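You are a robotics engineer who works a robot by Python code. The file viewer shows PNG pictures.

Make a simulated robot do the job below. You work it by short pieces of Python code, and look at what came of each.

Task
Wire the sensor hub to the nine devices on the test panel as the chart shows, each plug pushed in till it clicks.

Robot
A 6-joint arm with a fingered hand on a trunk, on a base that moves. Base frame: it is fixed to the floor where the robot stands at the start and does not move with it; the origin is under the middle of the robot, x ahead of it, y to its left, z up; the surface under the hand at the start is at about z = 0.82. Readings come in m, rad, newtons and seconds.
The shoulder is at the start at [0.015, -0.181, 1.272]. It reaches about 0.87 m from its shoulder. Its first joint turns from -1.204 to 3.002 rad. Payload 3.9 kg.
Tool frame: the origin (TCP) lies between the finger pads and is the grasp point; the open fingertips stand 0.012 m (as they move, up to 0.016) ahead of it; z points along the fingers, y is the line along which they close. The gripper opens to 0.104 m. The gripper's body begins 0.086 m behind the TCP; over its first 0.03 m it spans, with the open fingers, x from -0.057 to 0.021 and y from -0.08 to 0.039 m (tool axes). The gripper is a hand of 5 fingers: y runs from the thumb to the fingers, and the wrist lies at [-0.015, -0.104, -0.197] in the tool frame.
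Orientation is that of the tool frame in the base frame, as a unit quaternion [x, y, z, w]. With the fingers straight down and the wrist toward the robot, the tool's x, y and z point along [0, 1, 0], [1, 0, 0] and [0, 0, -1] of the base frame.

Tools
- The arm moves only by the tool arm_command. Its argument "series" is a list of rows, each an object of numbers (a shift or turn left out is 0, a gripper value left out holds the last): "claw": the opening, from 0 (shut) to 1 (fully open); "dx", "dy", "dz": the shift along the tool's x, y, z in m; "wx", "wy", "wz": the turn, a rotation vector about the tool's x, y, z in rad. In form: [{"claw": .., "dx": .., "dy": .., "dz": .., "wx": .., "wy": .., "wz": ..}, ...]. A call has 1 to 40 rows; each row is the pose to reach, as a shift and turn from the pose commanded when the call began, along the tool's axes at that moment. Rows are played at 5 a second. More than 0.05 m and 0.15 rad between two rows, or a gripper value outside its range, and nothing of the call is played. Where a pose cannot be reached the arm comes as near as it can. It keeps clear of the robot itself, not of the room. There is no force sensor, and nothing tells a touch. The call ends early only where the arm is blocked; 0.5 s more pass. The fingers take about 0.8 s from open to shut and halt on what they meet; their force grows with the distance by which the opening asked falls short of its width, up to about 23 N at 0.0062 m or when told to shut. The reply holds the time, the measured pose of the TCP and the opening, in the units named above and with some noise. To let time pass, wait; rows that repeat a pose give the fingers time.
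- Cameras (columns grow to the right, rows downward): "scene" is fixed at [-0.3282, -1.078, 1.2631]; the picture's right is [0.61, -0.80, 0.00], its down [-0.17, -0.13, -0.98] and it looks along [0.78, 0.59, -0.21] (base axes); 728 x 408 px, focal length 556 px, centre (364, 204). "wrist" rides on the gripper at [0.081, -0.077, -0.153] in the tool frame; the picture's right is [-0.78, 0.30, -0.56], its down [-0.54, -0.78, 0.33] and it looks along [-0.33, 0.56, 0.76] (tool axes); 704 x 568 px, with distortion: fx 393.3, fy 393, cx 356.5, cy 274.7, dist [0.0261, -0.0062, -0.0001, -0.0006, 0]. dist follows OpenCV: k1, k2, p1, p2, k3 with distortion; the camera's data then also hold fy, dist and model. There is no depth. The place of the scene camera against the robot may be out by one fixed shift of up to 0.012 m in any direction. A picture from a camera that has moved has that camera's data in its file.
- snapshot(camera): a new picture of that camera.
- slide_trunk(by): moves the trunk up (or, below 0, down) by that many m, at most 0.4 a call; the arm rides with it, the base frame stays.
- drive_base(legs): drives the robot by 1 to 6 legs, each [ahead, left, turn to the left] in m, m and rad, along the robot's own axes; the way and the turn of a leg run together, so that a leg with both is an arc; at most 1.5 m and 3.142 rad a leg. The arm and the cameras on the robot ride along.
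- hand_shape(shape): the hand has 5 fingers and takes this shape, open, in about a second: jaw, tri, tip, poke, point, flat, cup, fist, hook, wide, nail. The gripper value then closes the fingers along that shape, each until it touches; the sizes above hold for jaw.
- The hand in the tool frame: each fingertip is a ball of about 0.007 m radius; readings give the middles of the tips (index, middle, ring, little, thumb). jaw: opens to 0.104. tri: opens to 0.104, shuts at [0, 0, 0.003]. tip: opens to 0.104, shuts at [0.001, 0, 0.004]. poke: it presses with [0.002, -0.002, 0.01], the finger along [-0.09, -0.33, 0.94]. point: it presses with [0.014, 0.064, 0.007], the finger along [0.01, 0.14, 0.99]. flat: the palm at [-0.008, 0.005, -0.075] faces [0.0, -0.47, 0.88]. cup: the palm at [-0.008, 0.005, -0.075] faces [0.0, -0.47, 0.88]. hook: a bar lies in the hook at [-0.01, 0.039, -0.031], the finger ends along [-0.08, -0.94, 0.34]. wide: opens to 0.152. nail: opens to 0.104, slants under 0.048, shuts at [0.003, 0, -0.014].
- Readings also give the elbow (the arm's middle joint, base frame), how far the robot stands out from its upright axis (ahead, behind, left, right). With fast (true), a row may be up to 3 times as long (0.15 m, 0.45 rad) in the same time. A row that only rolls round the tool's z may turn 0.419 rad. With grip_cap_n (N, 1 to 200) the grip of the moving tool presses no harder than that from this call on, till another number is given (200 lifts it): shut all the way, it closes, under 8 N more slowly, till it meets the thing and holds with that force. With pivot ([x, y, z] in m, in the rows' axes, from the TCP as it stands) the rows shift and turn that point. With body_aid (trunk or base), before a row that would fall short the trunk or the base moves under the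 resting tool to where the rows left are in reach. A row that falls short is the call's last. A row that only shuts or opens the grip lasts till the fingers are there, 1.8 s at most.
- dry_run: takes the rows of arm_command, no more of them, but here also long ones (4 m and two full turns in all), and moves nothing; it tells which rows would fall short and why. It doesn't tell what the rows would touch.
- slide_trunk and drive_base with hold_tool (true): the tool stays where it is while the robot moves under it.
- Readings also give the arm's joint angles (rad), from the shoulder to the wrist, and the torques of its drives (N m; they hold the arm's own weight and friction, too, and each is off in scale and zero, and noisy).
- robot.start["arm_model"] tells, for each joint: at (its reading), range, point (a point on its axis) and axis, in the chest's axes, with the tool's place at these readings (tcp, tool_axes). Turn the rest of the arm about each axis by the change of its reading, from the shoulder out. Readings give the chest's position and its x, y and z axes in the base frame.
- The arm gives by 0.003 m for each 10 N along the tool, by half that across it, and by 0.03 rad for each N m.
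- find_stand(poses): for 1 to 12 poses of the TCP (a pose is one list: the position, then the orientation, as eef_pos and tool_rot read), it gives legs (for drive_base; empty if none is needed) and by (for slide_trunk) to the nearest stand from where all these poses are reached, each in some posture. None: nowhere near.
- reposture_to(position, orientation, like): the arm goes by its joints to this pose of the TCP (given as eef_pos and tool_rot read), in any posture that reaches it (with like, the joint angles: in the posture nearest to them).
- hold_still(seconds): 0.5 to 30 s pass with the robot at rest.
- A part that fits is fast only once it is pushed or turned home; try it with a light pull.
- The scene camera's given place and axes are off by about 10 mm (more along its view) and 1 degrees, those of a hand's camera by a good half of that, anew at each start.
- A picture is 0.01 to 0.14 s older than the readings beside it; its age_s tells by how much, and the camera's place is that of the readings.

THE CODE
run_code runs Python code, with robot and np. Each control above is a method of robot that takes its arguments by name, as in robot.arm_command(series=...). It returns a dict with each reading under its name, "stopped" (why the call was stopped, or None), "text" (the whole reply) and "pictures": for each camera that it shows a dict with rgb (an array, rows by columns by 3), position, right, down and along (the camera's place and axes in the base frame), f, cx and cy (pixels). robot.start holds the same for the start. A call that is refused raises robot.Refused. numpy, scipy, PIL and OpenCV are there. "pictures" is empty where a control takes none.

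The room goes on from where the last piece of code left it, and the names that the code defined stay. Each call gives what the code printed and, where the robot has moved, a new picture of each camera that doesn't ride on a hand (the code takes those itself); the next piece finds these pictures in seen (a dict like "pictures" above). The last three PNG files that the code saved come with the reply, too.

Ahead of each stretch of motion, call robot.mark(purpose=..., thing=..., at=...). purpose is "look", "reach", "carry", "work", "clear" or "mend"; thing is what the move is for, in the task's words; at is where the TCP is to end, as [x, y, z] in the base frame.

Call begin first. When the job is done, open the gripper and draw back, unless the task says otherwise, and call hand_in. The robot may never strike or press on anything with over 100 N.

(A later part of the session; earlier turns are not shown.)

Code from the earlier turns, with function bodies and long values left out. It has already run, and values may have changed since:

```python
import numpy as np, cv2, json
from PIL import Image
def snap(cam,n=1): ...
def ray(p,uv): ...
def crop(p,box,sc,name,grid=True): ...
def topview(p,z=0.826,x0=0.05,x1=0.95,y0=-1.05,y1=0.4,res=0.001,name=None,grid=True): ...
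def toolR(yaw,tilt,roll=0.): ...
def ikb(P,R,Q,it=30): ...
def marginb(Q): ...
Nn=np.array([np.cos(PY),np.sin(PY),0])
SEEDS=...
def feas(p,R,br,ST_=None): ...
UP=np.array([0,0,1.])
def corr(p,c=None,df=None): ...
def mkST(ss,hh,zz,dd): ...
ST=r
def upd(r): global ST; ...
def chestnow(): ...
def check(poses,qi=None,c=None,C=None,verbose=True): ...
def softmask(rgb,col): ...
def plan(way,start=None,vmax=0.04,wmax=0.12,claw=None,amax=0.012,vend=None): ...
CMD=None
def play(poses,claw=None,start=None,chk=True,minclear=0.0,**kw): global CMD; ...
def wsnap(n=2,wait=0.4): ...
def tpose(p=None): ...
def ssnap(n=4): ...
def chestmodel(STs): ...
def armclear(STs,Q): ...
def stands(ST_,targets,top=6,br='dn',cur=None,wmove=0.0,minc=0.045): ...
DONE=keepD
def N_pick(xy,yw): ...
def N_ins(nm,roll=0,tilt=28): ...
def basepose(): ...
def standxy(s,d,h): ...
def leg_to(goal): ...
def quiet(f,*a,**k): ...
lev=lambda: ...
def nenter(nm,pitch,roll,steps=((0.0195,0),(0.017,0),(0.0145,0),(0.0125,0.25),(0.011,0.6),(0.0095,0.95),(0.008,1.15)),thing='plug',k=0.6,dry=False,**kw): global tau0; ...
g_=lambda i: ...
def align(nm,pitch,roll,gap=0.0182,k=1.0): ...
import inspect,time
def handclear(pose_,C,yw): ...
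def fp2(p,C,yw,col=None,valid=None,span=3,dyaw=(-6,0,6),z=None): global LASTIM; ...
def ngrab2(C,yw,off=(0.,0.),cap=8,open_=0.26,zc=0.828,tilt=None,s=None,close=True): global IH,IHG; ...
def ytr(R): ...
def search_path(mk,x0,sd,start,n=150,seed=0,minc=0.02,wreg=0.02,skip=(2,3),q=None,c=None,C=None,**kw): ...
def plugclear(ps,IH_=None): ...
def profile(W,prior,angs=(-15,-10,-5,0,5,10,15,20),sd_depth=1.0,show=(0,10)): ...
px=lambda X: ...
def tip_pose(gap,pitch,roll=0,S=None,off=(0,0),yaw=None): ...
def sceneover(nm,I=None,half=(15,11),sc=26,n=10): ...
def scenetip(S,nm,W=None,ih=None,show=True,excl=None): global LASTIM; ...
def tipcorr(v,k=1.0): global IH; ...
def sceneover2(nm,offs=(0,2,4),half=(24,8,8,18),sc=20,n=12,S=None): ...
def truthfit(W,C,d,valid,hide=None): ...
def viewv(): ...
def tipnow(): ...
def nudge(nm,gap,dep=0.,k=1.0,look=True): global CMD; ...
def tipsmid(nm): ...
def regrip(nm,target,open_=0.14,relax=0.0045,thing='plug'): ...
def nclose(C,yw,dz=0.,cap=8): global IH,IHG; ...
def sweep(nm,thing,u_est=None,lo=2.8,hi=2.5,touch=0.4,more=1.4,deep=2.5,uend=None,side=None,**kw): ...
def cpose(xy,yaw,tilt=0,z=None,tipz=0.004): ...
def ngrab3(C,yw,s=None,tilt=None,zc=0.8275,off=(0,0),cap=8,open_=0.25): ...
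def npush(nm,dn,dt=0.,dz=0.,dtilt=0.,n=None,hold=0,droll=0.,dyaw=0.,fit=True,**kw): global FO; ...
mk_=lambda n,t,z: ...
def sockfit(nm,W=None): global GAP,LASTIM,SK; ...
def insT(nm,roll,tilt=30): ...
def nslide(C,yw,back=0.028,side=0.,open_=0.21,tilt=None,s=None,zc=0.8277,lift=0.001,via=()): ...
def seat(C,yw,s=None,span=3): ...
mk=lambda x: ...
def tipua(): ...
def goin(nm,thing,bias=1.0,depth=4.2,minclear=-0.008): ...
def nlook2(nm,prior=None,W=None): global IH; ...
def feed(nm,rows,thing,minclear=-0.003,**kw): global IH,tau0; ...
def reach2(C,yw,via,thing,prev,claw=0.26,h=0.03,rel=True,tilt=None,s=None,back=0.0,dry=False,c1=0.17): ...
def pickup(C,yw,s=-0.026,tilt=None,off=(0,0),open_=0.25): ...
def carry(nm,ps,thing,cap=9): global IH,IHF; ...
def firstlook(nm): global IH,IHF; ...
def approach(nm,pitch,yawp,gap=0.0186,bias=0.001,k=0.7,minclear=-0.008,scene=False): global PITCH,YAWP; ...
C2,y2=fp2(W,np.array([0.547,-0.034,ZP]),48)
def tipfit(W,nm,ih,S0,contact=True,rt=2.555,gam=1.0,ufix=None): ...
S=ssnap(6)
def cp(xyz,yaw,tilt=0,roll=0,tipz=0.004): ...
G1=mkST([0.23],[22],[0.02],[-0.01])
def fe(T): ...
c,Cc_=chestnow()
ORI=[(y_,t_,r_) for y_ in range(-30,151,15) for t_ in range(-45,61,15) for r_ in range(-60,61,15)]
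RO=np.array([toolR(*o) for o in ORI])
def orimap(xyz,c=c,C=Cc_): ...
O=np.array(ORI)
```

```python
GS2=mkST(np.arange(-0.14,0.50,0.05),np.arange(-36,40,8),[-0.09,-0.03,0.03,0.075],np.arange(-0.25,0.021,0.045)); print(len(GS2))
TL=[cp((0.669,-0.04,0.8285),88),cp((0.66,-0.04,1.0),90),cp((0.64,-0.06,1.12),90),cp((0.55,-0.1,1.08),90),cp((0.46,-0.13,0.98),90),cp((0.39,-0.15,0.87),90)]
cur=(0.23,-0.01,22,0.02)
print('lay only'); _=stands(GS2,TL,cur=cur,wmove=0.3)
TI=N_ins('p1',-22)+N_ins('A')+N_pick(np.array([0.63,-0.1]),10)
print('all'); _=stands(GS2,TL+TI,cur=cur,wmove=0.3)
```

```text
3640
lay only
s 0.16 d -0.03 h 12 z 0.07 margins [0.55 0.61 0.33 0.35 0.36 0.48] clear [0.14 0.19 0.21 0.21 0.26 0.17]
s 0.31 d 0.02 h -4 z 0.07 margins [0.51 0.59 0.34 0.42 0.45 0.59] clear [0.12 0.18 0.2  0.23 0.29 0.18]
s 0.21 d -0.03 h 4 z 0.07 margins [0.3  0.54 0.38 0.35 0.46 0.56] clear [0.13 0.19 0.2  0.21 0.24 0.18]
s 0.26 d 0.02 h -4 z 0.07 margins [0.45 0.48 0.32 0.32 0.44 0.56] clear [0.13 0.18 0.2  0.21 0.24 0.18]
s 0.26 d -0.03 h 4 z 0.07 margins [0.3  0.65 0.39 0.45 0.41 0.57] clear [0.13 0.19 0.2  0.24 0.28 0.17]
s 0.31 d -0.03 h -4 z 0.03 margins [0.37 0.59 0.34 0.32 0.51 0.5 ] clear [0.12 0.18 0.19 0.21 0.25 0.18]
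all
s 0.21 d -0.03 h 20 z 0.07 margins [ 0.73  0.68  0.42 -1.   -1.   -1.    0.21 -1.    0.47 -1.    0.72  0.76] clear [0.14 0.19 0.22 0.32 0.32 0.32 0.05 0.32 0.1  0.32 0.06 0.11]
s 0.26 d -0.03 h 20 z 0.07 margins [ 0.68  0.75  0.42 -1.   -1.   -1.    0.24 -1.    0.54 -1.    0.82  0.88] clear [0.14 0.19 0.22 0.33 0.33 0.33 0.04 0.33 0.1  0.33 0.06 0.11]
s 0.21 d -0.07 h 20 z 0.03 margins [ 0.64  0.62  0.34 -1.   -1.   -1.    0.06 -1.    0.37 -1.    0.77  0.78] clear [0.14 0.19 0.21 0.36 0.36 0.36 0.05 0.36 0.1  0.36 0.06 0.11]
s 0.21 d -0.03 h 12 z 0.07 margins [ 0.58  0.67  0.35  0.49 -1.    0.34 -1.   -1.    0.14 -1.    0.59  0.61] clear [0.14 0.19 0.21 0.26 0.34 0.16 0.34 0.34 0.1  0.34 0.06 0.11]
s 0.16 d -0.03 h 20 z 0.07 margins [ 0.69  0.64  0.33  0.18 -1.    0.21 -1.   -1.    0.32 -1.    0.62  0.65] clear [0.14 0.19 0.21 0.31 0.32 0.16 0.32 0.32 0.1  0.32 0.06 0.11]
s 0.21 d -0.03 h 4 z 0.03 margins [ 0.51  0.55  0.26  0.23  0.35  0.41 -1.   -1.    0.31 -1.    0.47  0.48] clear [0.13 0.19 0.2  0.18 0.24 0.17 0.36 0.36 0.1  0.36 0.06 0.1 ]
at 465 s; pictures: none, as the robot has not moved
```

```python
def mm_(G,TS):
    out=[]
    for T in TS: m,Q=feas(T[0],T[1],'dn',G); out.append(m)
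    return np.array(out)
ss_=[0.24,0.28,0.32,0.36]; hh_=[-4,0,4,8]; dd_=[-0.02,0.01]
a1=mm_(mkST(ss_,hh_,[0.078],dd_),TL).min(0); G_=mkST(ss_,hh_,[0.078],dd_)
a2={z:mm_(mkST(ss_,hh_,[z],dd_),TI).min(0) for z in (-0.05,-0.02,0.01)}
a3={z:mm_(mkST(ss_,hh_,[z],dd_),N_ins('READY')).min(0) for z in (0.01,0.07)}
a4={z:mm_(mkST(ss_,hh_,[z],dd_),N_ins('EXIT')+N_pick(C2,48)).min(0) for z in (0.01,0.07)}
for i,g in enumerate(G_): print('s %.2f d %.2f h %3.0f'%(g[4],g[5],np.degrees(g[2])),'lay %.2f'%a1[i],'blue',[round(float(v[i]),2) for v in a2.values()],'READY',[round(float(v[i]),2) for v in a3.values()],'EXIT',[round(float(v[i]),2) for v in a4.values()])
```

```text
s 0.24 d -0.02 h  -4 lay -1.00 blue [-1.0, -1.0, -1.0] READY [-1.0, -1.0] EXIT [-1.0, -1.0]
s 0.24 d 0.01 h  -4 lay 0.31 blue [0.2, -1.0, -1.0] READY [0.2, 0.0] EXIT [-1.0, -1.0]
s 0.24 d -0.02 h   0 lay -1.00 blue [-1.0, -1.0, -1.0] READY [0.29, -1.0] EXIT [-1.0, -1.0]
s 0.24 d 0.01 h   0 lay 0.33 blue [0.27, 0.27, -1.0] READY [0.27, 0.28] EXIT [0.07, -1.0]
s 0.24 d -0.02 h   4 lay 0.36 blue [0.29, -1.0, -1.0] READY [0.36, -1.0] EXIT [-1.0, -1.0]
s 0.24 d 0.01 h   4 lay 0.27 blue [0.34, 0.35, -1.0] READY [0.34, 0.35] EXIT [0.13, -1.0]
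s 0.24 d -0.02 h   8 lay 0.06 blue [0.42, 0.14, -1.0] READY [0.42, 0.26] EXIT [0.17, -1.0]
s 0.24 d 0.01 h   8 lay -1.00 blue [0.42, 0.42, 0.29] READY [0.36, 0.42] EXIT [0.2, 0.14]
s 0.28 d -0.02 h  -4 lay -1.00 blue [-1.0, -1.0, -1.0] READY [0.23, -1.0] EXIT [-1.0, -1.0]
s 0.28 d 0.01 h  -4 lay 0.36 blue [0.27, -1.0, -1.0] READY [0.27, 0.24] EXIT [0.06, -1.0]
s 0.28 d -0.02 h   0 lay -1.00 blue [-1.0, -1.0, -1.0] READY [0.36, -1.0] EXIT [-1.0, -1.0]
s 0.28 d 0.01 h   0 lay 0.34 blue [0.35, 0.28, -1.0] READY [0.34, 0.35] EXIT [0.13, -1.0]
s 0.28 d -0.02 h   4 lay 0.28 blue [0.3, -1.0, -1.0] READY [0.44, 0.11] EXIT [0.2, -1.0]
s 0.28 d 0.01 h   4 lay -1.00 blue [0.42, 0.41, 0.0] READY [0.42, 0.42] EXIT [0.19, 0.19]
s 0.28 d -0.02 h   8 lay -1.00 blue [0.42, 0.16, -1.0] READY [0.43, 0.35] EXIT [0.29, -1.0]
s 0.28 d 0.01 h   8 lay -1.00 blue [0.47, 0.5, 0.29] READY [0.36, 0.5] EXIT [0.26, 0.28]
s 0.32 d -0.02 h  -4 lay -1.00 blue [-1.0, -1.0, -1.0] READY [0.3, -1.0] EXIT [-1.0, -1.0]
s 0.32 d 0.01 h  -4 lay 0.34 blue [0.35, -1.0, -1.0] READY [0.35, 0.31] EXIT [0.13, -1.0]
s 0.32 d -0.02 h   0 lay -1.00 blue [-1.0, -1.0, -1.0] READY [0.44, -1.0] EXIT [0.17, -1.0]
s 0.32 d 0.01 h   0 lay 0.11 blue [0.43, 0.25, -1.0] READY [0.43, 0.42] EXIT [0.19, 0.17]
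s 0.32 d -0.02 h   4 lay -1.00 blue [0.27, -1.0, -1.0] READY [0.49, 0.21] EXIT [0.29, -1.0]
s 0.32 d 0.01 h   4 lay -1.00 blue [0.51, 0.39, -1.0] READY [0.42, 0.5] EXIT [0.26, 0.28]
s 0.32 d -0.02 h   8 lay -1.00 blue [0.4, 0.08, -1.0] READY [0.44, 0.39] EXIT [0.36, -1.0]
s 0.32 d 0.01 h   8 lay -1.00 blue [0.47, 0.48, 0.26] READY [0.37, 0.53] EXIT [0.34, 0.34]
s 0.36 d -0.02 h  -4 lay -1.00 blue [-1.0, -1.0, -1.0] READY [0.31, -1.0] EXIT [-1.0, -1.0]
s 0.36 d 0.01 h  -4 lay 0.20 blue [0.3, -1.0, -1.0] READY [0.43, 0.32] EXIT [0.2, 0.0]
s 0.36 d -0.02 h   0 lay -1.00 blue [-1.0, -1.0, -1.0] READY [0.46, -1.0] EXIT [0.29, -1.0]
s 0.36 d 0.01 h   0 lay -1.00 blue [0.43, 0.17, -1.0] READY [0.49, 0.47] EXIT [0.27, 0.28]
s 0.36 d -0.02 h   4 lay -1.00 blue [0.19, -1.0, -1.0] READY [0.51, 0.23] EXIT [0.36, -1.0]
s 0.36 d 0.01 h   4 lay -1.00 blue [0.51, 0.33, -1.0] READY [0.43, 0.57] EXIT [0.34, 0.35]
s 0.36 d -0.02 h   8 lay -1.00 blue [0.34, -1.0, -1.0] READY [0.46, 0.4] EXIT [0.42, 0.26]
s 0.36 d 0.01 h   8 lay -1.00 blue [0.49, 0.43, 0.17] READY [0.38, 0.55] EXIT [0.36, 0.42]
at 465 s; pictures: none, as the robot has not moved
```

```python
print(ST['stands out'])
def chestat(s,d,h,z):
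    c,C=chestmodel(mkST([s],[h],[z],[d])); return c[0],C[0]
print(chestat(0.23,-0.01,22,0.02)[0],chestnow()[0])
for sdh in [(0.28,0.005,0),(0.26,0.005,1),(0.28,0.005,-3),(0.24,0.0,2)]:
    c1_,C1_=chestat(*sdh,0.02); c2_,C2_=chestat(*sdh,0.078)
    pin=cp((0.668,-0.035,0.8285),100); q=feas(*pin,'dn',mkST([sdh[0]],[sdh[2]],[0.02],[sdh[1]]))[1][0]
    L1=plan([cp((0.665,-0.03,0.93),100),cp((0.66,-0.06,1.085),100)],start=pin); print(sdh); o=check(L1,qi=q,c=c1_,C=C1_)
    top=(L1[-1][0]+UP*0.058,L1[-1][1])
    for end in [(0.38,-0.22,0.87),(0.38,-0.17,0.87)]:
        e=np.array(end); s0=np.array([0.66,-0.07,1.143]); L2=plan([cp(np.r_[(s0+(e-s0)*0.25)[:2],1.115],105),cp(np.r_[(s0+(e-s0)*0.65)[:2],1.0],110),cp(e,110)],start=top); check(L2,qi=o['q'],c=c2_,C=C2_)
```

```text
[0.456, 0.315, 0.291, 0.69]
[0.0048 0.216  1.29  ] [0.0134 0.2137 1.2913]
(0.28, 0.005, 0)
{'err': 0.0, 'margin': 0.32, 'sv': 0.099, 'jump': 0.1, 'clear': (0.03, 'A', 10, 0), 'q': array([ 0.84,  0.34,  0.  ,  1.48,  0.44, -1.69, -0.15])}
{'err': 0.0001, 'margin': 0.34, 'sv': 0.038, 'jump': 0.19, 'clear': (0.061, 'table', 9, 13), 'q': array([-0.54,  1.2 ,  0.  ,  1.68,  1.46, -0.5 , -0.46])}
{'err': 0.0001, 'margin': 0.33, 'sv': 0.044, 'jump': 0.19, 'clear': (0.061, 'table', 9, 12), 'q': array([-0.57,  1.11,  0.  ,  1.83,  1.13, -0.52, -0.19])}
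(0.26, 0.005, 1)
{'err': 0.0, 'margin': 0.31, 'sv': 0.104, 'jump': 0.1, 'clear': (0.03, 'A', 10, 0), 'q': array([ 0.83,  0.31,  0.  ,  1.51,  0.41, -1.7 , -0.13])}
{'err': 0.0001, 'margin': 0.32, 'sv': 0.032, 'jump': 0.2, 'clear': (0.061, 'table', 9, 13), 'q': array([-0.6 ,  1.21,  0.  ,  1.74,  1.34, -0.44, -0.32])}
{'err': 0.0001, 'margin': 0.32, 'sv': 0.043, 'jump': 0.19, 'clear': (0.061, 'table', 9, 12), 'q': array([-0.6 ,  1.09,  0.  ,  1.87,  1.02, -0.52, -0.08])}
(0.28, 0.005, -3)
{'err': 0.0, 'margin': 0.33, 'sv': 0.093, 'jump': 0.1, 'clear': (0.03, 'A', 10, 0), 'q': array([ 0.88,  0.25,  0.  ,  1.42,  0.39, -1.68, -0.2 ])}
{'err': 0.0001, 'margin': 0.33, 'sv': 0.063, 'jump': 0.14, 'clear': (0.061, 'table', 9, 13), 'q': array([-0.37,  1.06,  0.  ,  1.65,  1.35, -0.69, -0.51])}
{'err': 0.0001, 'margin': 0.32, 'sv': 0.068, 'jump': 0.15, 'clear': (0.061, 'table', 9, 12), 'q': array([-0.41,  0.98,  0.  ,  1.8 ,  1.12, -0.7 , -0.31])}
(0.24, 0.0, 2)
{'err': 0.0, 'margin': 0.31, 'sv': 0.104, 'jump': 0.11, 'clear': (0.03, 'A', 10, 0), 'q': array([ 0.83,  0.29,  0.  ,  1.51,  0.37, -1.7 , -0.11])}
{'err': 0.0001, 'margin': 0.32, 'sv': 0.036, 'jump': 0.19, 'clear': (0.061, 'table', 9, 13), 'q': array([-0.61,  1.18,  0.  ,  1.78,  1.21, -0.45, -0.2 ])}
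{'err': 0.0001, 'margin': 0.31, 'sv': 0.049, 'jump': 0.18, 'clear': (0.061, 'table', 9, 12), 'q': array([-0.58,  1.04,  0.  ,  1.9 ,  0.93, -0.57, -0.03])}
at 465 s; pictures: none, as the robot has not moved
```

```python
c0=CMD; a=(c0[0]+Nn*0.002,c0[1]); first=(a[0]-Nn*0.012-a[1][:,2]*0.035,a[1]); hov=cp((0.66,-0.03,0.905),112)
ps=plan([first,cp((0.635,-0.12,0.915),45,12),hov],start=a,vmax=0.04,wmax=0.145,vend=0.012); print(len(ps)); o=check([a]+ps)
robot.mark(purpose='reach',thing='blue lead',at=cp((0.665,-0.028,0.8285),112)[0].tolist())
quiet(play,[a]+ps,start=c0,claw=[0.17,0.2,0.2]+[0.3]*(len(ps)-2),minclear=-0.01,grip_cap_n=12)
goal=standxy(0.28,0.0,0); r=upd(robot.drive_base(legs=[leg_to(goal)],hold_tool=True)); print(r['stopped'],basepose(),r['eef_pos'],r['time_s'],r['joint angles'])
W=wsnap(n=3); Image.fromarray(W['rgb']).save('w.png'); topview(corr(W),z=0.824,x0=0.56,x1=0.76,y0=-0.15,y1=0.1,res=0.00025,name='t.png')
```

```text
20
{'err': 0.0, 'margin': 0.51, 'sv': 0.068, 'jump': 0.18, 'clear': (0.018, 'plug p2', 9, 0), 'q': array([ 0.14,  0.81,  0.  ,  1.65,  0.78, -1.11,  0.06])}
None [0.0475 0.2749 0.003 ] [0.6577, -0.0323, 0.911] 473.4 [0.625, 0.267, 0.0, 1.306, 0.508, -1.346, -0.436]
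at 473 s; pictures: scene, w.png, t.png
```

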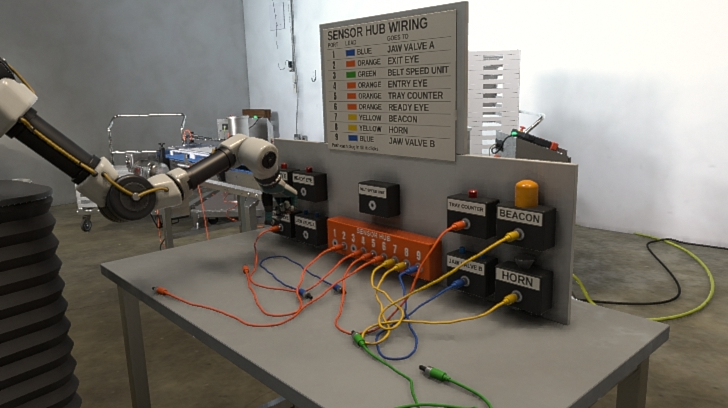

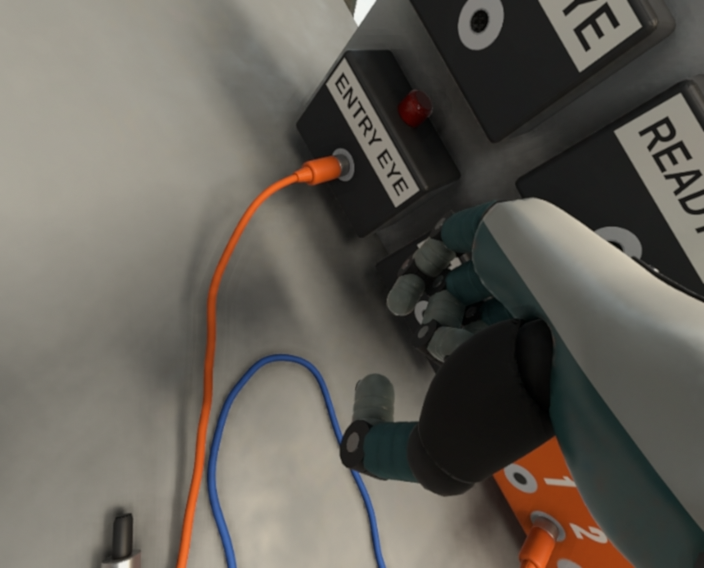

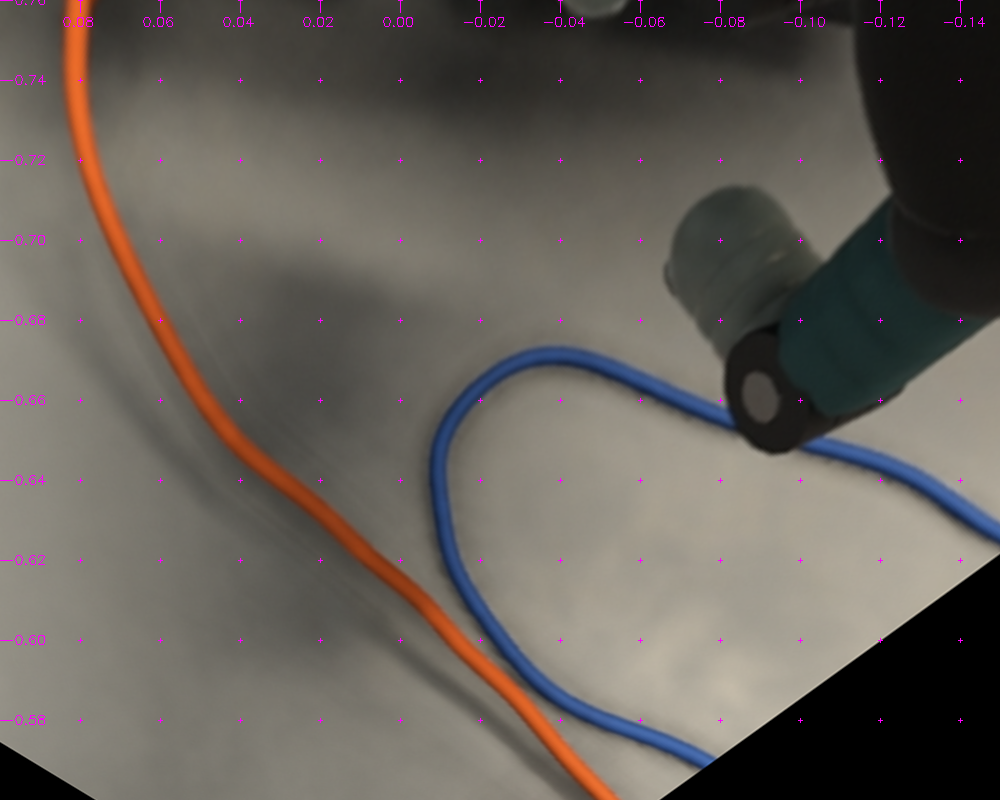

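```python
r=upd(robot.hand_shape(shape='tri')); print((np.array(r['fingertips'])*1e3).round(0))
W=wsnap(wait=0.1); st=tpose(); pin=cp((0.6688,-0.030,0.8285),110)
ps=plan([(pin[0]+UP*0.025,pin[1]),pin],start=st,vmax=0.02,amax=0.008,vend=0.005); print(len(ps))
cl=[max(0.2,0.75-0.2*k) for k in range(len(ps))]
r=play(ps,start=st,claw=cl,minclear=-0.02); W=wsnap(wait=0.2); crop(W,(220,200,480,440),4,'w.png'); P,R=tpose(); print((P+np.array(r['fingertips'])@R.T).round(4))
```

```text
[[  8.  56.   4.]
 [ -9.  55.   4.]
 [-25.  -7. -55.]
 [-37.  -9. -62.]
 [  2. -58.   2.]]
7
t 476.3 pos [ 0.6688 -0.0309  0.8333] err mm [ 0.  -0.9  0.8] mrad [-1. -4.  5.] gap 0.0207
[[ 0.6803 -0.0177  0.8302]
 [ 0.6881 -0.0327  0.8313]
 [ 0.673  -0.0559  0.8898]
 [ 0.6759 -0.0668  0.896 ]
 [ 0.6588 -0.0332  0.8314]]
at 476 s; pictures: scene, w.png
```

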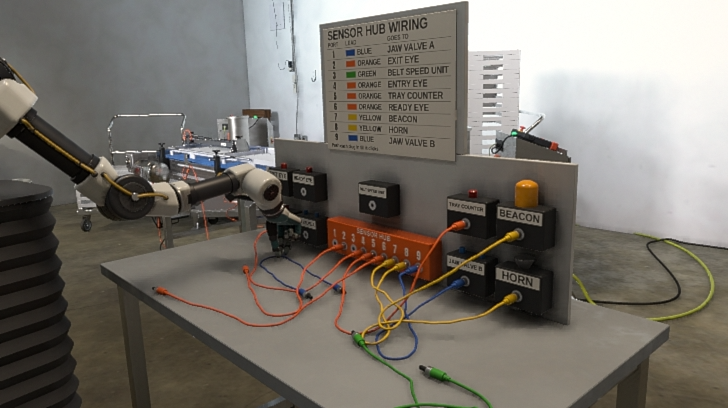

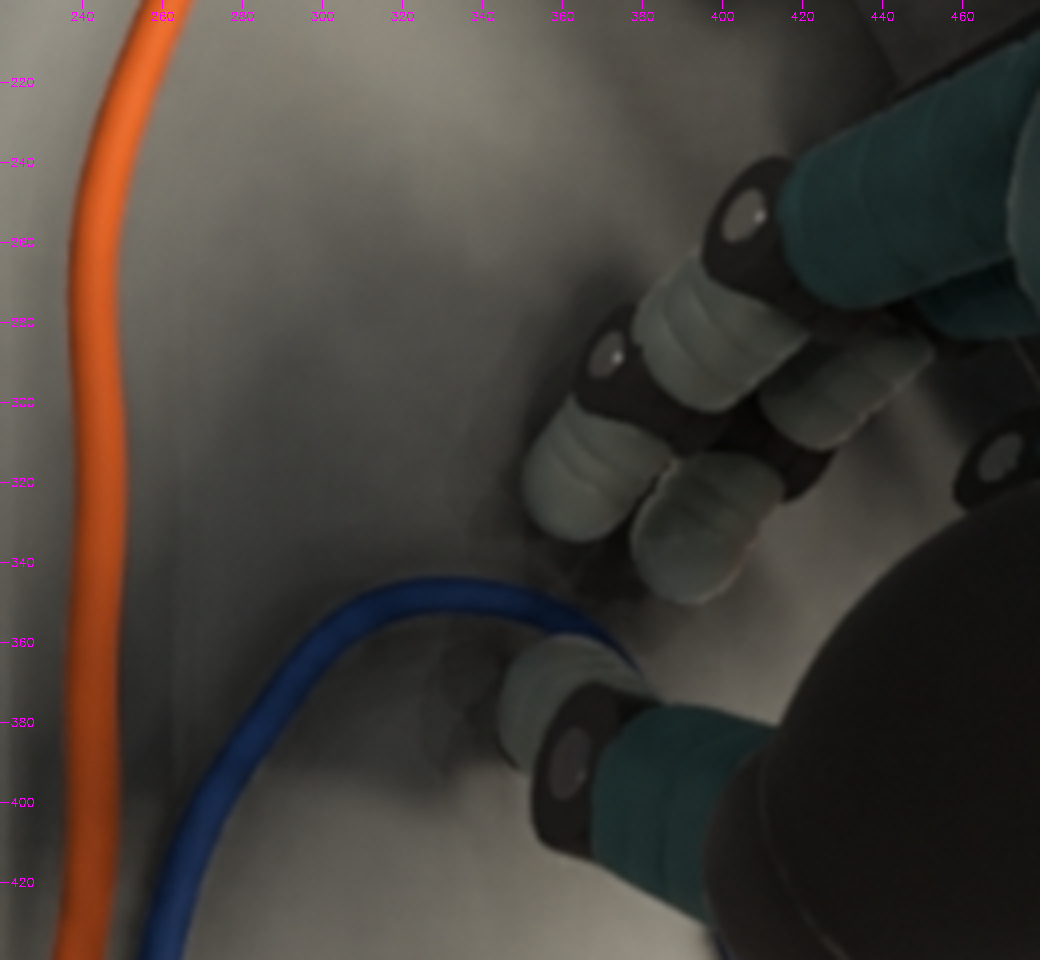

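```python
c0=CMD; lo=(c0[0]-UP*0.0028,c0[1])
quiet(play,[lo],start=c0,claw=0.17,minclear=-0.02)
r=upd(robot.arm_command(series=[{'claw':0.0}],grip_cap_n=15)); print(r['finger_gap'],(np.array(r['fingertips'])[[0,1,4]]*1e3).round(1))
W=wsnap(wait=0.1); crop(W,(220,200,480,440),4,'w.png')
```

```text
0.0001 [[ 9.5  4.   3.9]
 [-9.   3.5  3.2]
 [-0.5 -2.5  1.9]]
at 478 s; pictures: scene, w.png
```

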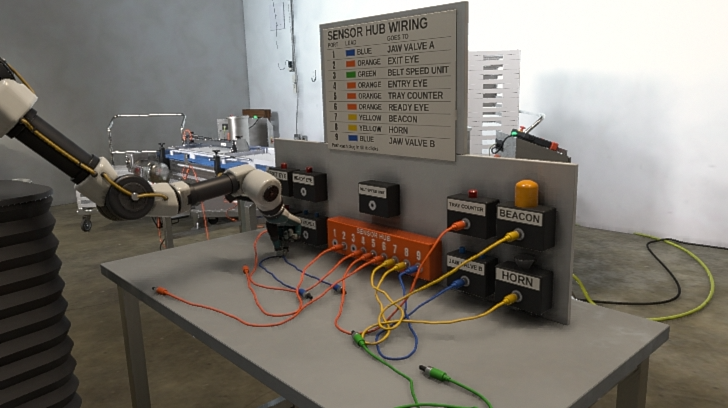

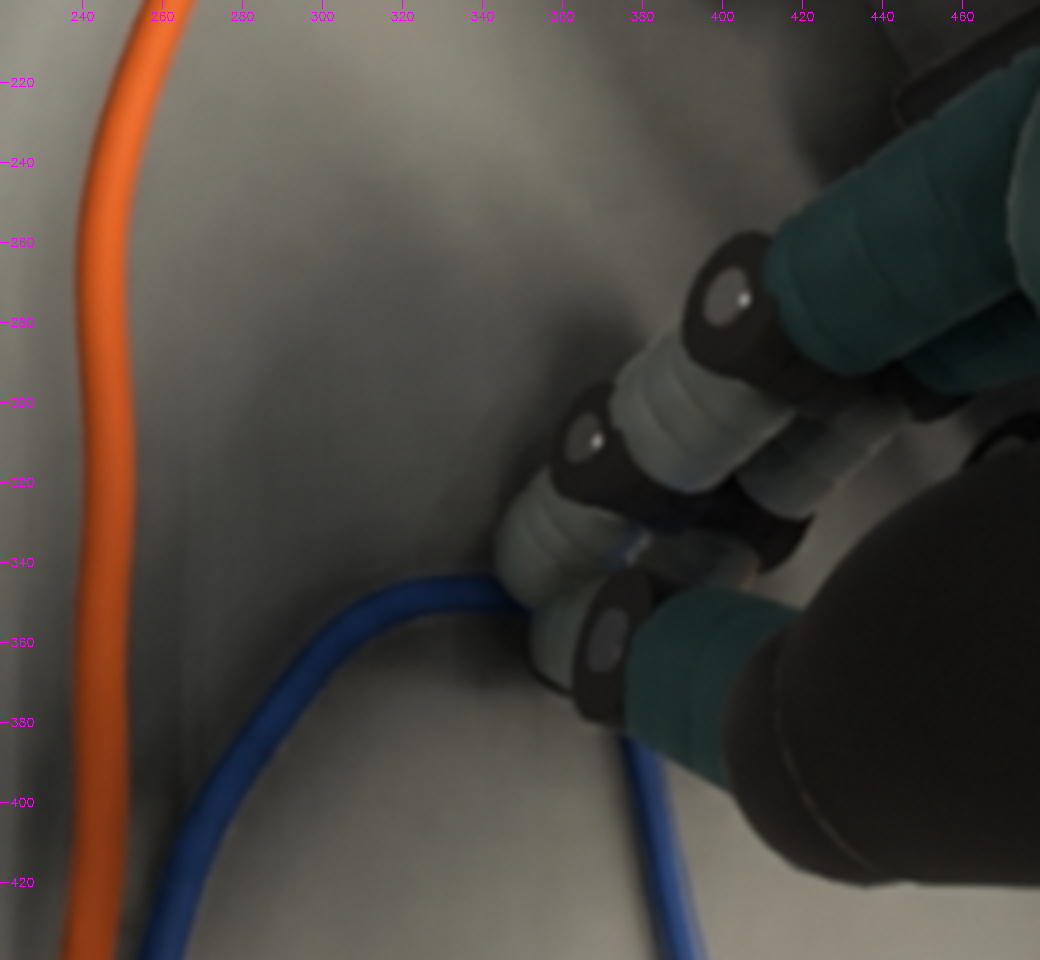

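```python
c0=CMD; robot.mark(purpose='carry',thing='blue lead',at=[0.66,-0.07,1.14])
play([(c0[0]+UP*0.008,c0[1]),(c0[0]+UP*0.018,c0[1]),(c0[0]+UP*0.028,c0[1])],start=c0,claw=0,minclear=-0.02); W=wsnap(wait=0.1); crop(W,(200,200,480,480),3,'w.png')
```

```text
t 479.7 pos [ 0.6689 -0.0322  0.8584] err mm [ 0.1 -2.2  0.7] mrad [-1. -4.  5.] gap 0.0001
at 480 s; pictures: scene, w.png
```

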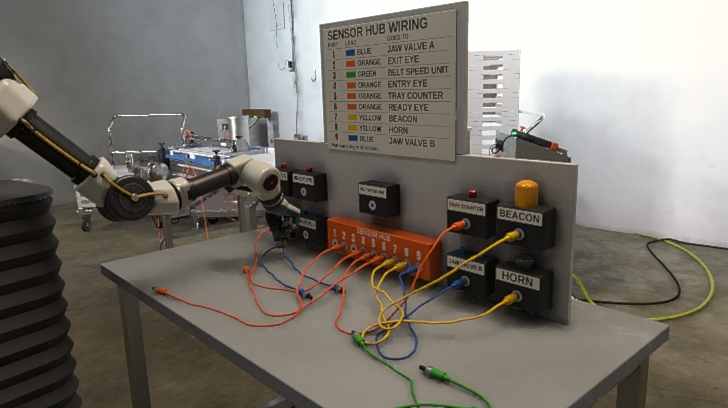

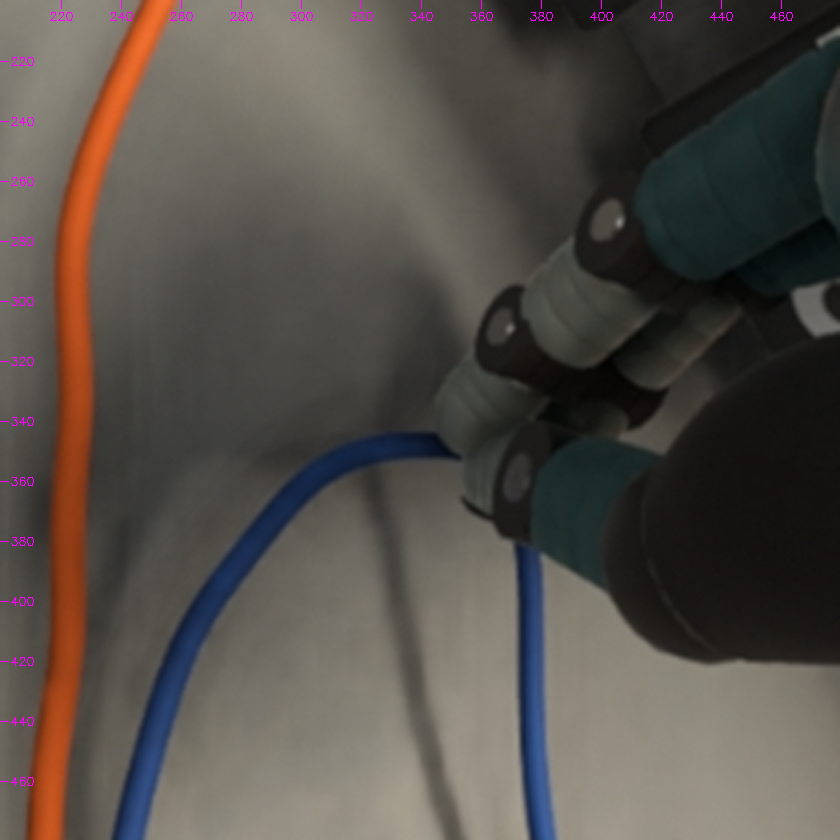

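```python
c0=CMD; ps=plan([cp((0.665,0.05,0.925),106),cp((0.665,0.025,1.02),103)],start=c0,vmax=0.022,amax=0.007); print(len(ps)); check(ps)
play(ps,start=c0,claw=0,minclear=0.0); W=wsnap(wait=0.3); Image.fromarray(W['rgb']).save('w.png'); S=ssnap(); crop(S,(200,130,400,330),4,'s.png')
```

```text
12
{'err': 0.0, 'margin': 0.41, 'sv': 0.096, 'jump': 0.06, 'clear': (0.03, 'A', 3, 0), 'q': array([ 0.74,  0.12,  0.  ,  1.51,  0.26, -1.6 , -0.18])}
t 483.2 pos [0.6642 0.0242 1.0246] err mm [-0.8 -0.8  0.6] mrad [-1. -2.  1.] gap 0.0001
at 484 s; pictures: scene, w.png, s.png
```

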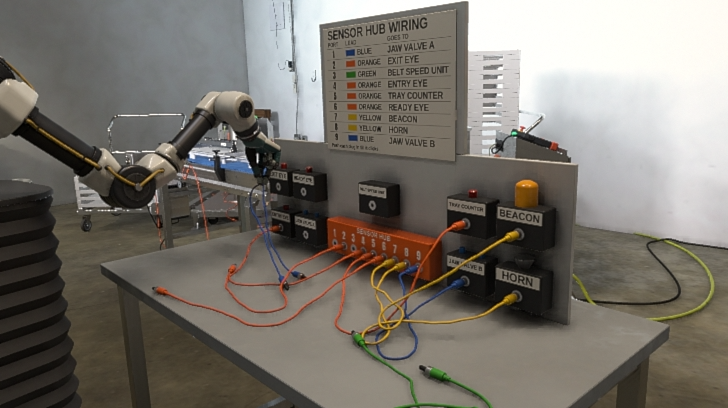

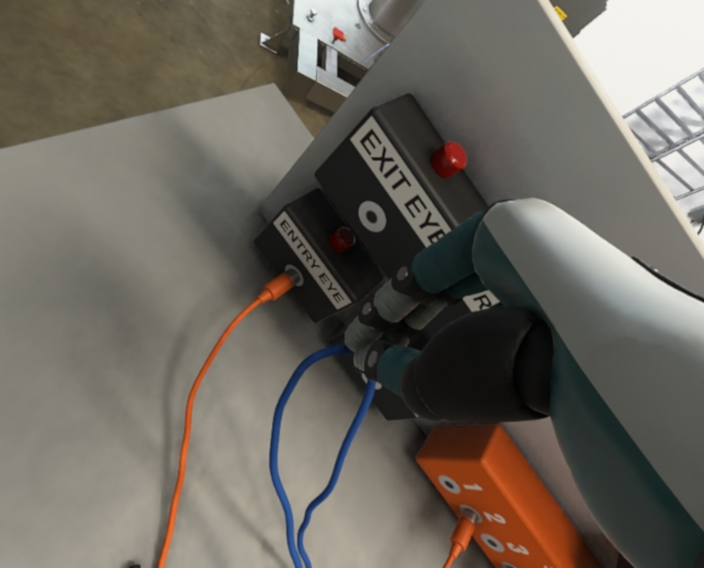

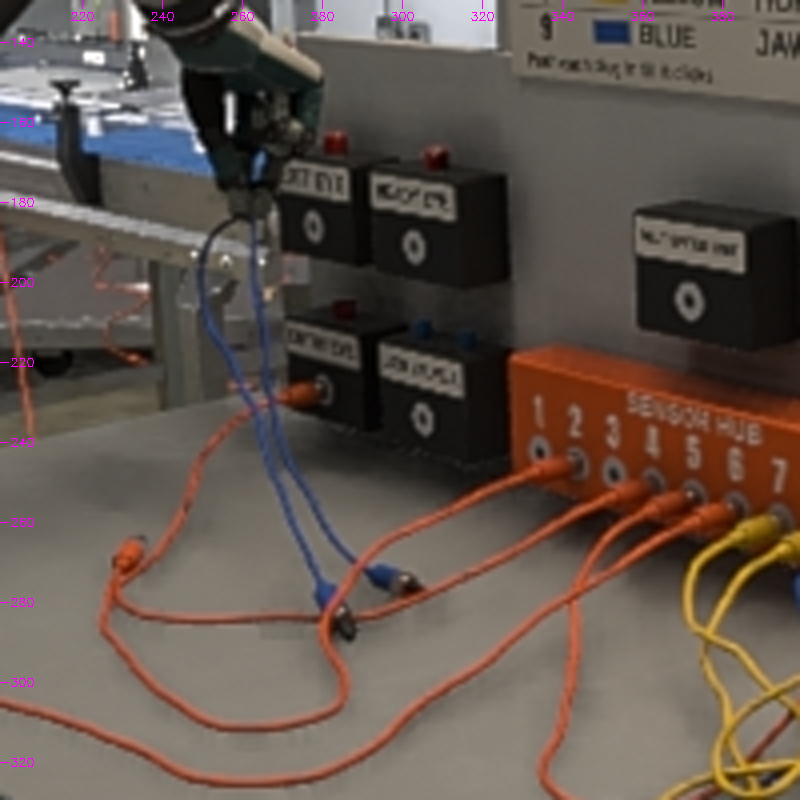

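```python
c0=CMD; ps=plan([cp((0.668,0.0,1.09),102)],start=c0,vmax=0.02,amax=0.008); print(len(ps)); check(ps)
play(ps,start=c0,claw=0,minclear=0.0); r=upd(robot.slide_trunk(by=0.058)); print(r['eef_pos'],r['stopped'],r['trunk travel left (down, up)'])
W=wsnap(wait=0.6); Image.fromarray(W['rgb']).save('w.png'); S=ssnap(); crop(S,(200,110,400,330),4,'s.png')
```

```text
6
{'err': 0.0001, 'margin': 0.28, 'sv': 0.125, 'jump': 0.03, 'clear': (0.045, 'EXIT', 10, 0), 'q': array([ 0.87,  0.19,  0.  ,  1.5 ,  0.31, -1.73, -0.16])}
t 486.0 pos [ 0.6671 -0.0013  1.0945] err mm [-0.9 -1.3  0.5] mrad [0. 0. 3.] gap 0.0001
[0.6667, -0.0009, 1.1504] None [-0.453, 0.004]
at 488 s; pictures: scene, w.png, s.png
```

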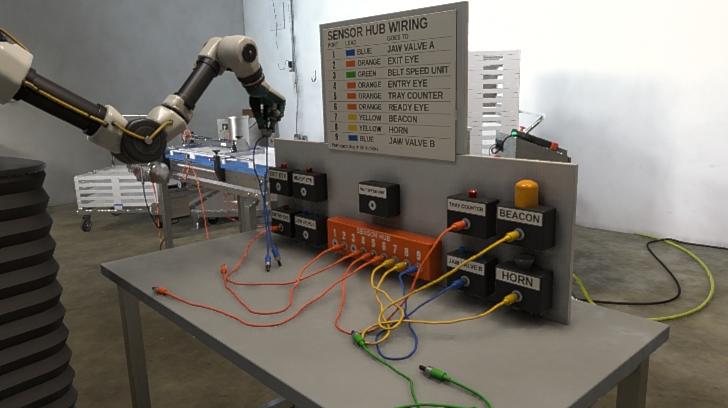

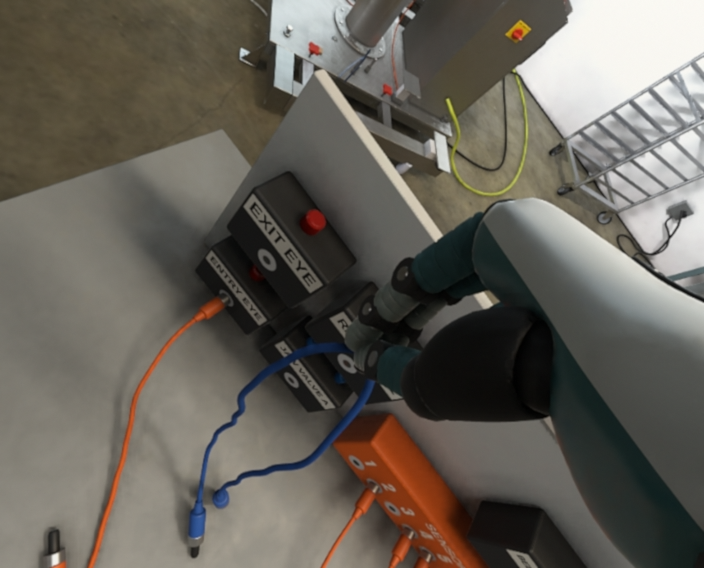

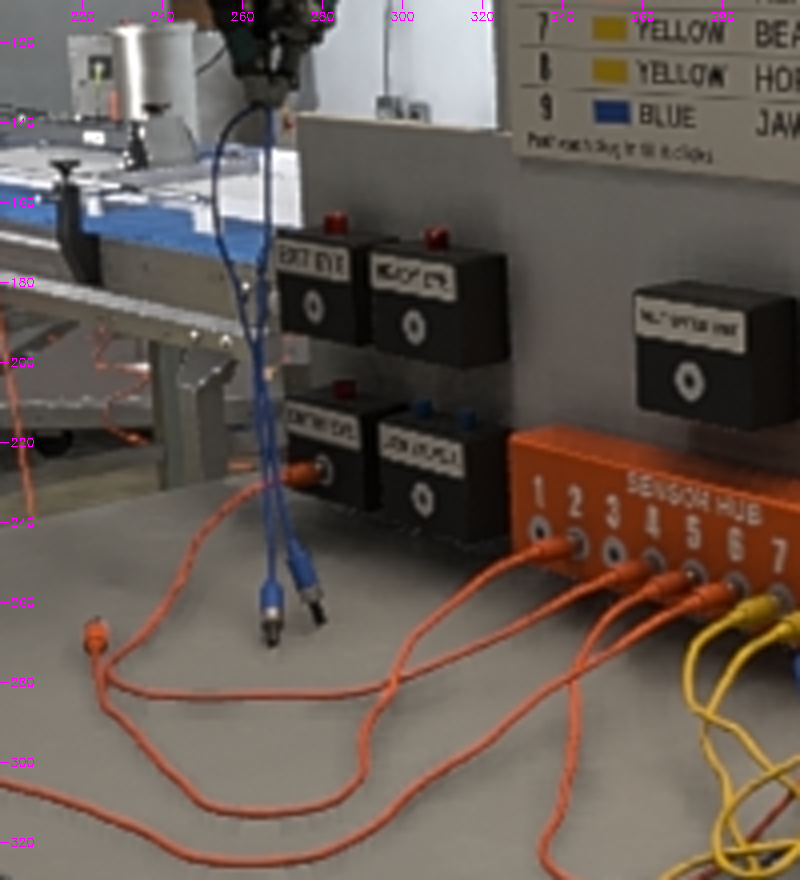

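```python
def tri3(obs):
    A=np.zeros((3,3)); b=np.zeros(3)
    for q,uv in obs:
        v=ray(q,np.array(uv,float)); M=np.eye(3)-np.outer(v,v); A+=M; b+=M@q['position']
    X=np.linalg.solve(A,b); return X.round(4),[round(float(np.linalg.norm(np.cross(X-q['position'],ray(q,np.array(uv,float)))))*1e3,1) for q,uv in obs]
W=wsnap(n=4,wait=0); S=ssnap(8); qw,qs=corr(W),corr(S)
crop(W,(160,440,280,568),7,'w.png'); crop(S,(250,230,300,280),16,'s.png')
topview(qs,z=0.824,x0=0.25,x1=0.85,y0=-0.55,y1=0.3,res=0.0007,name='t.png')
```

```text
at 488 s; pictures: w.png, s.png, t.png
```

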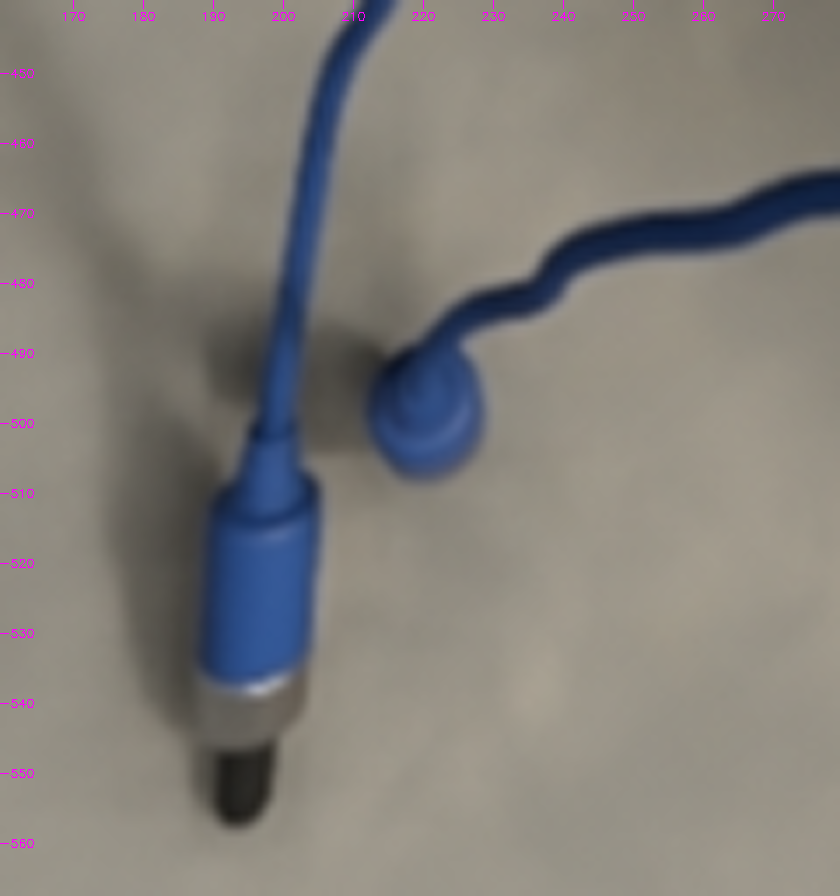

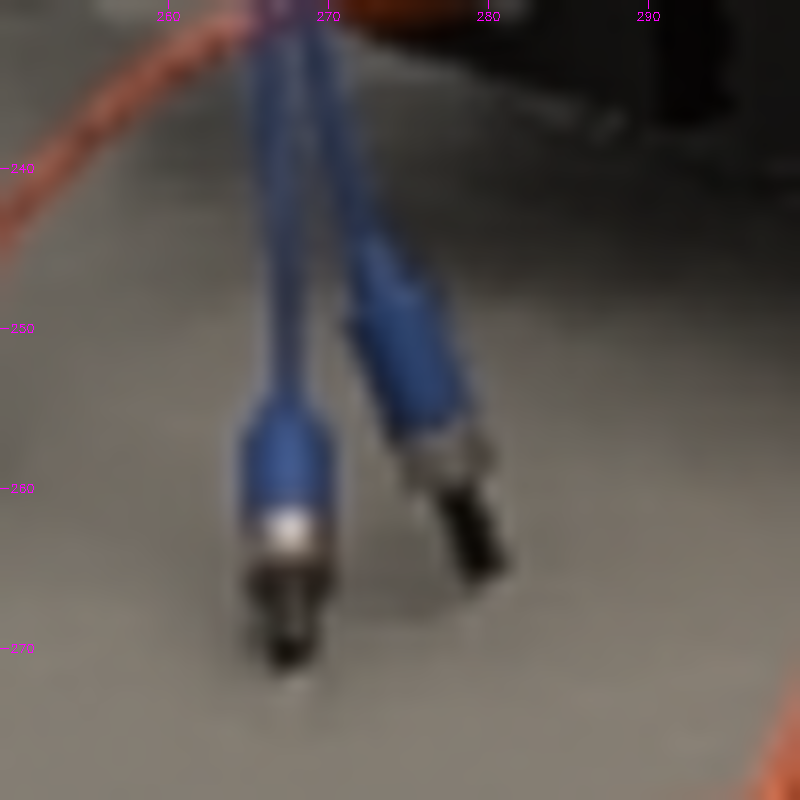

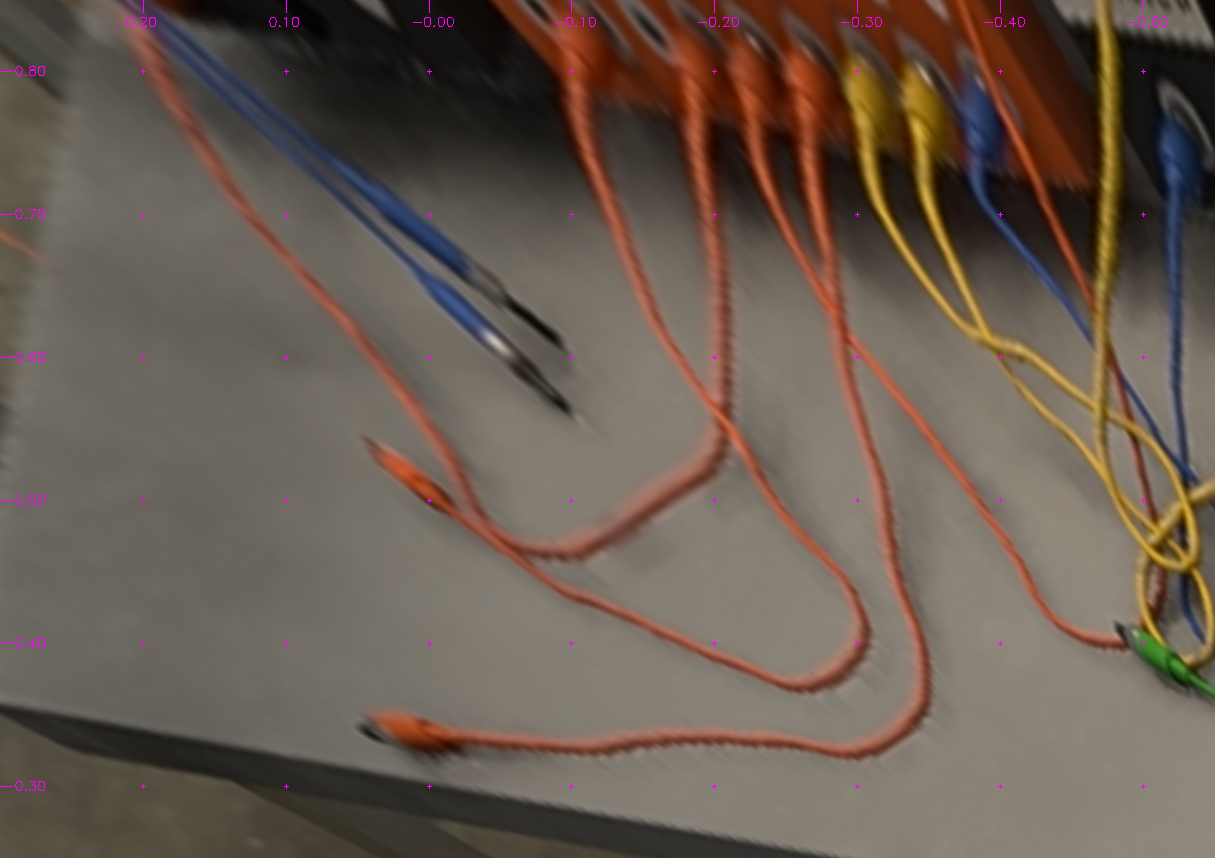

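```python
st=tpose(); ps=plan([cp((0.664,-0.035,1.183),100,0,-6),cp((0.675,-0.07,1.198),98,0,-12)],start=st,vmax=0.012,amax=0.006,vend=0.004); print(len(ps)); check(ps)
play(ps,start=st,claw=0,minclear=0.0); time.sleep(1.5)
W=wsnap(n=2,wait=0); S=snap('scene',2); qw,qs=corr(W),corr(S); Image.fromarray(W['rgb']).save('w.png'); crop(S,(230,110,350,290),5,'s.png')
```

```text
9
{'err': 0.0, 'margin': 0.29, 'sv': 0.117, 'jump': 0.04, 'clear': (0.067, 'chart', 10, 8), 'q': array([ 0.84,  0.4 ,  0.  ,  1.58,  0.5 , -1.57, -0.09])}
t 489.7 pos [ 0.6726 -0.0689  1.2041] err mm [-1.6  1.2  2.2] mrad [1. 4. 1.] gap 0.0001
at 491 s; pictures: scene, w.png, s.png
```

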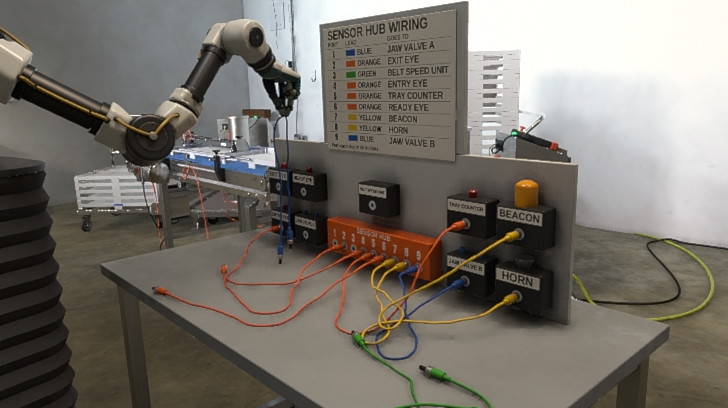

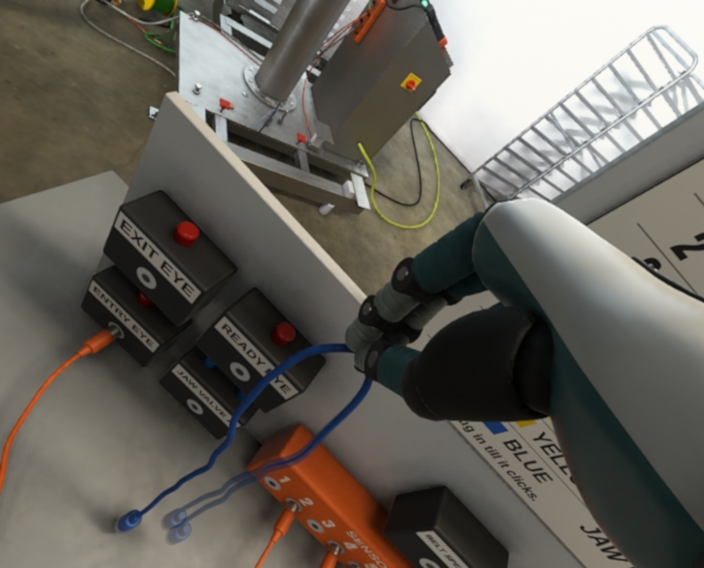

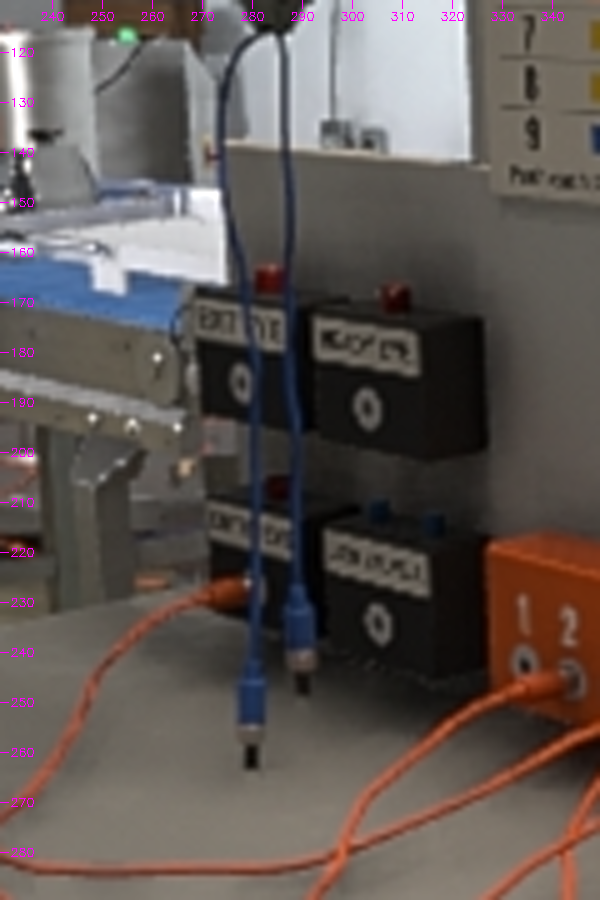

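```python
def blobs(p,box,col='blue',thr=0.5,minA=10,op=3):
    m=(softmask(p['rgb'][box[1]:box[3],box[0]:box[2]],col)>thr).astype(np.uint8); m=cv2.morphologyEx(m,cv2.MORPH_OPEN,np.ones((op,op),np.uint8)); n,l,s,c=cv2.connectedComponentsWithStats(m)
    return [c[i]+box[:2] for i in range(1,n) if s[i,4]>=minA]
for k in range(4):
    W=wsnap(n=1,wait=0.1); S=snap('scene',1); bw=blobs(W,(80,470,260,568),op=9,minA=80); bs=blobs(S,(265,222,305,262),op=3,minA=12,thr=0.4)
    bw.sort(key=lambda x:x[0]); bs.sort(key=lambda x:x[0]); print(np.round(bw,1).tolist(),np.round(bs,1).tolist())
    if len(bw)==2 and len(bs)==2: print([tri3([(corr(W),bw[i]),(corr(S),bs[i])]) for i in range(2)])
crop(W,(80,440,260,568),5,'w.png')
```

```text
[[130.2, 520.2], [167.0, 475.7]] [[280.3, 242.3], [281.2, 223.4], [290.8, 230.2]]
[[130.0, 520.4], [186.2, 478.9]] [[280.3, 242.7], [281.1, 223.3], [293.2, 231.3]]
[[130.0, 520.4], [187.0, 508.6]] [[280.2, 243.2], [281.1, 223.3], [293.6, 232.4]]
[[130.0, 520.5], [184.2, 526.7]] [[280.2, 243.1], [281.0, 223.2], [291.2, 232.6]]
at 495 s; pictures: w.png
```

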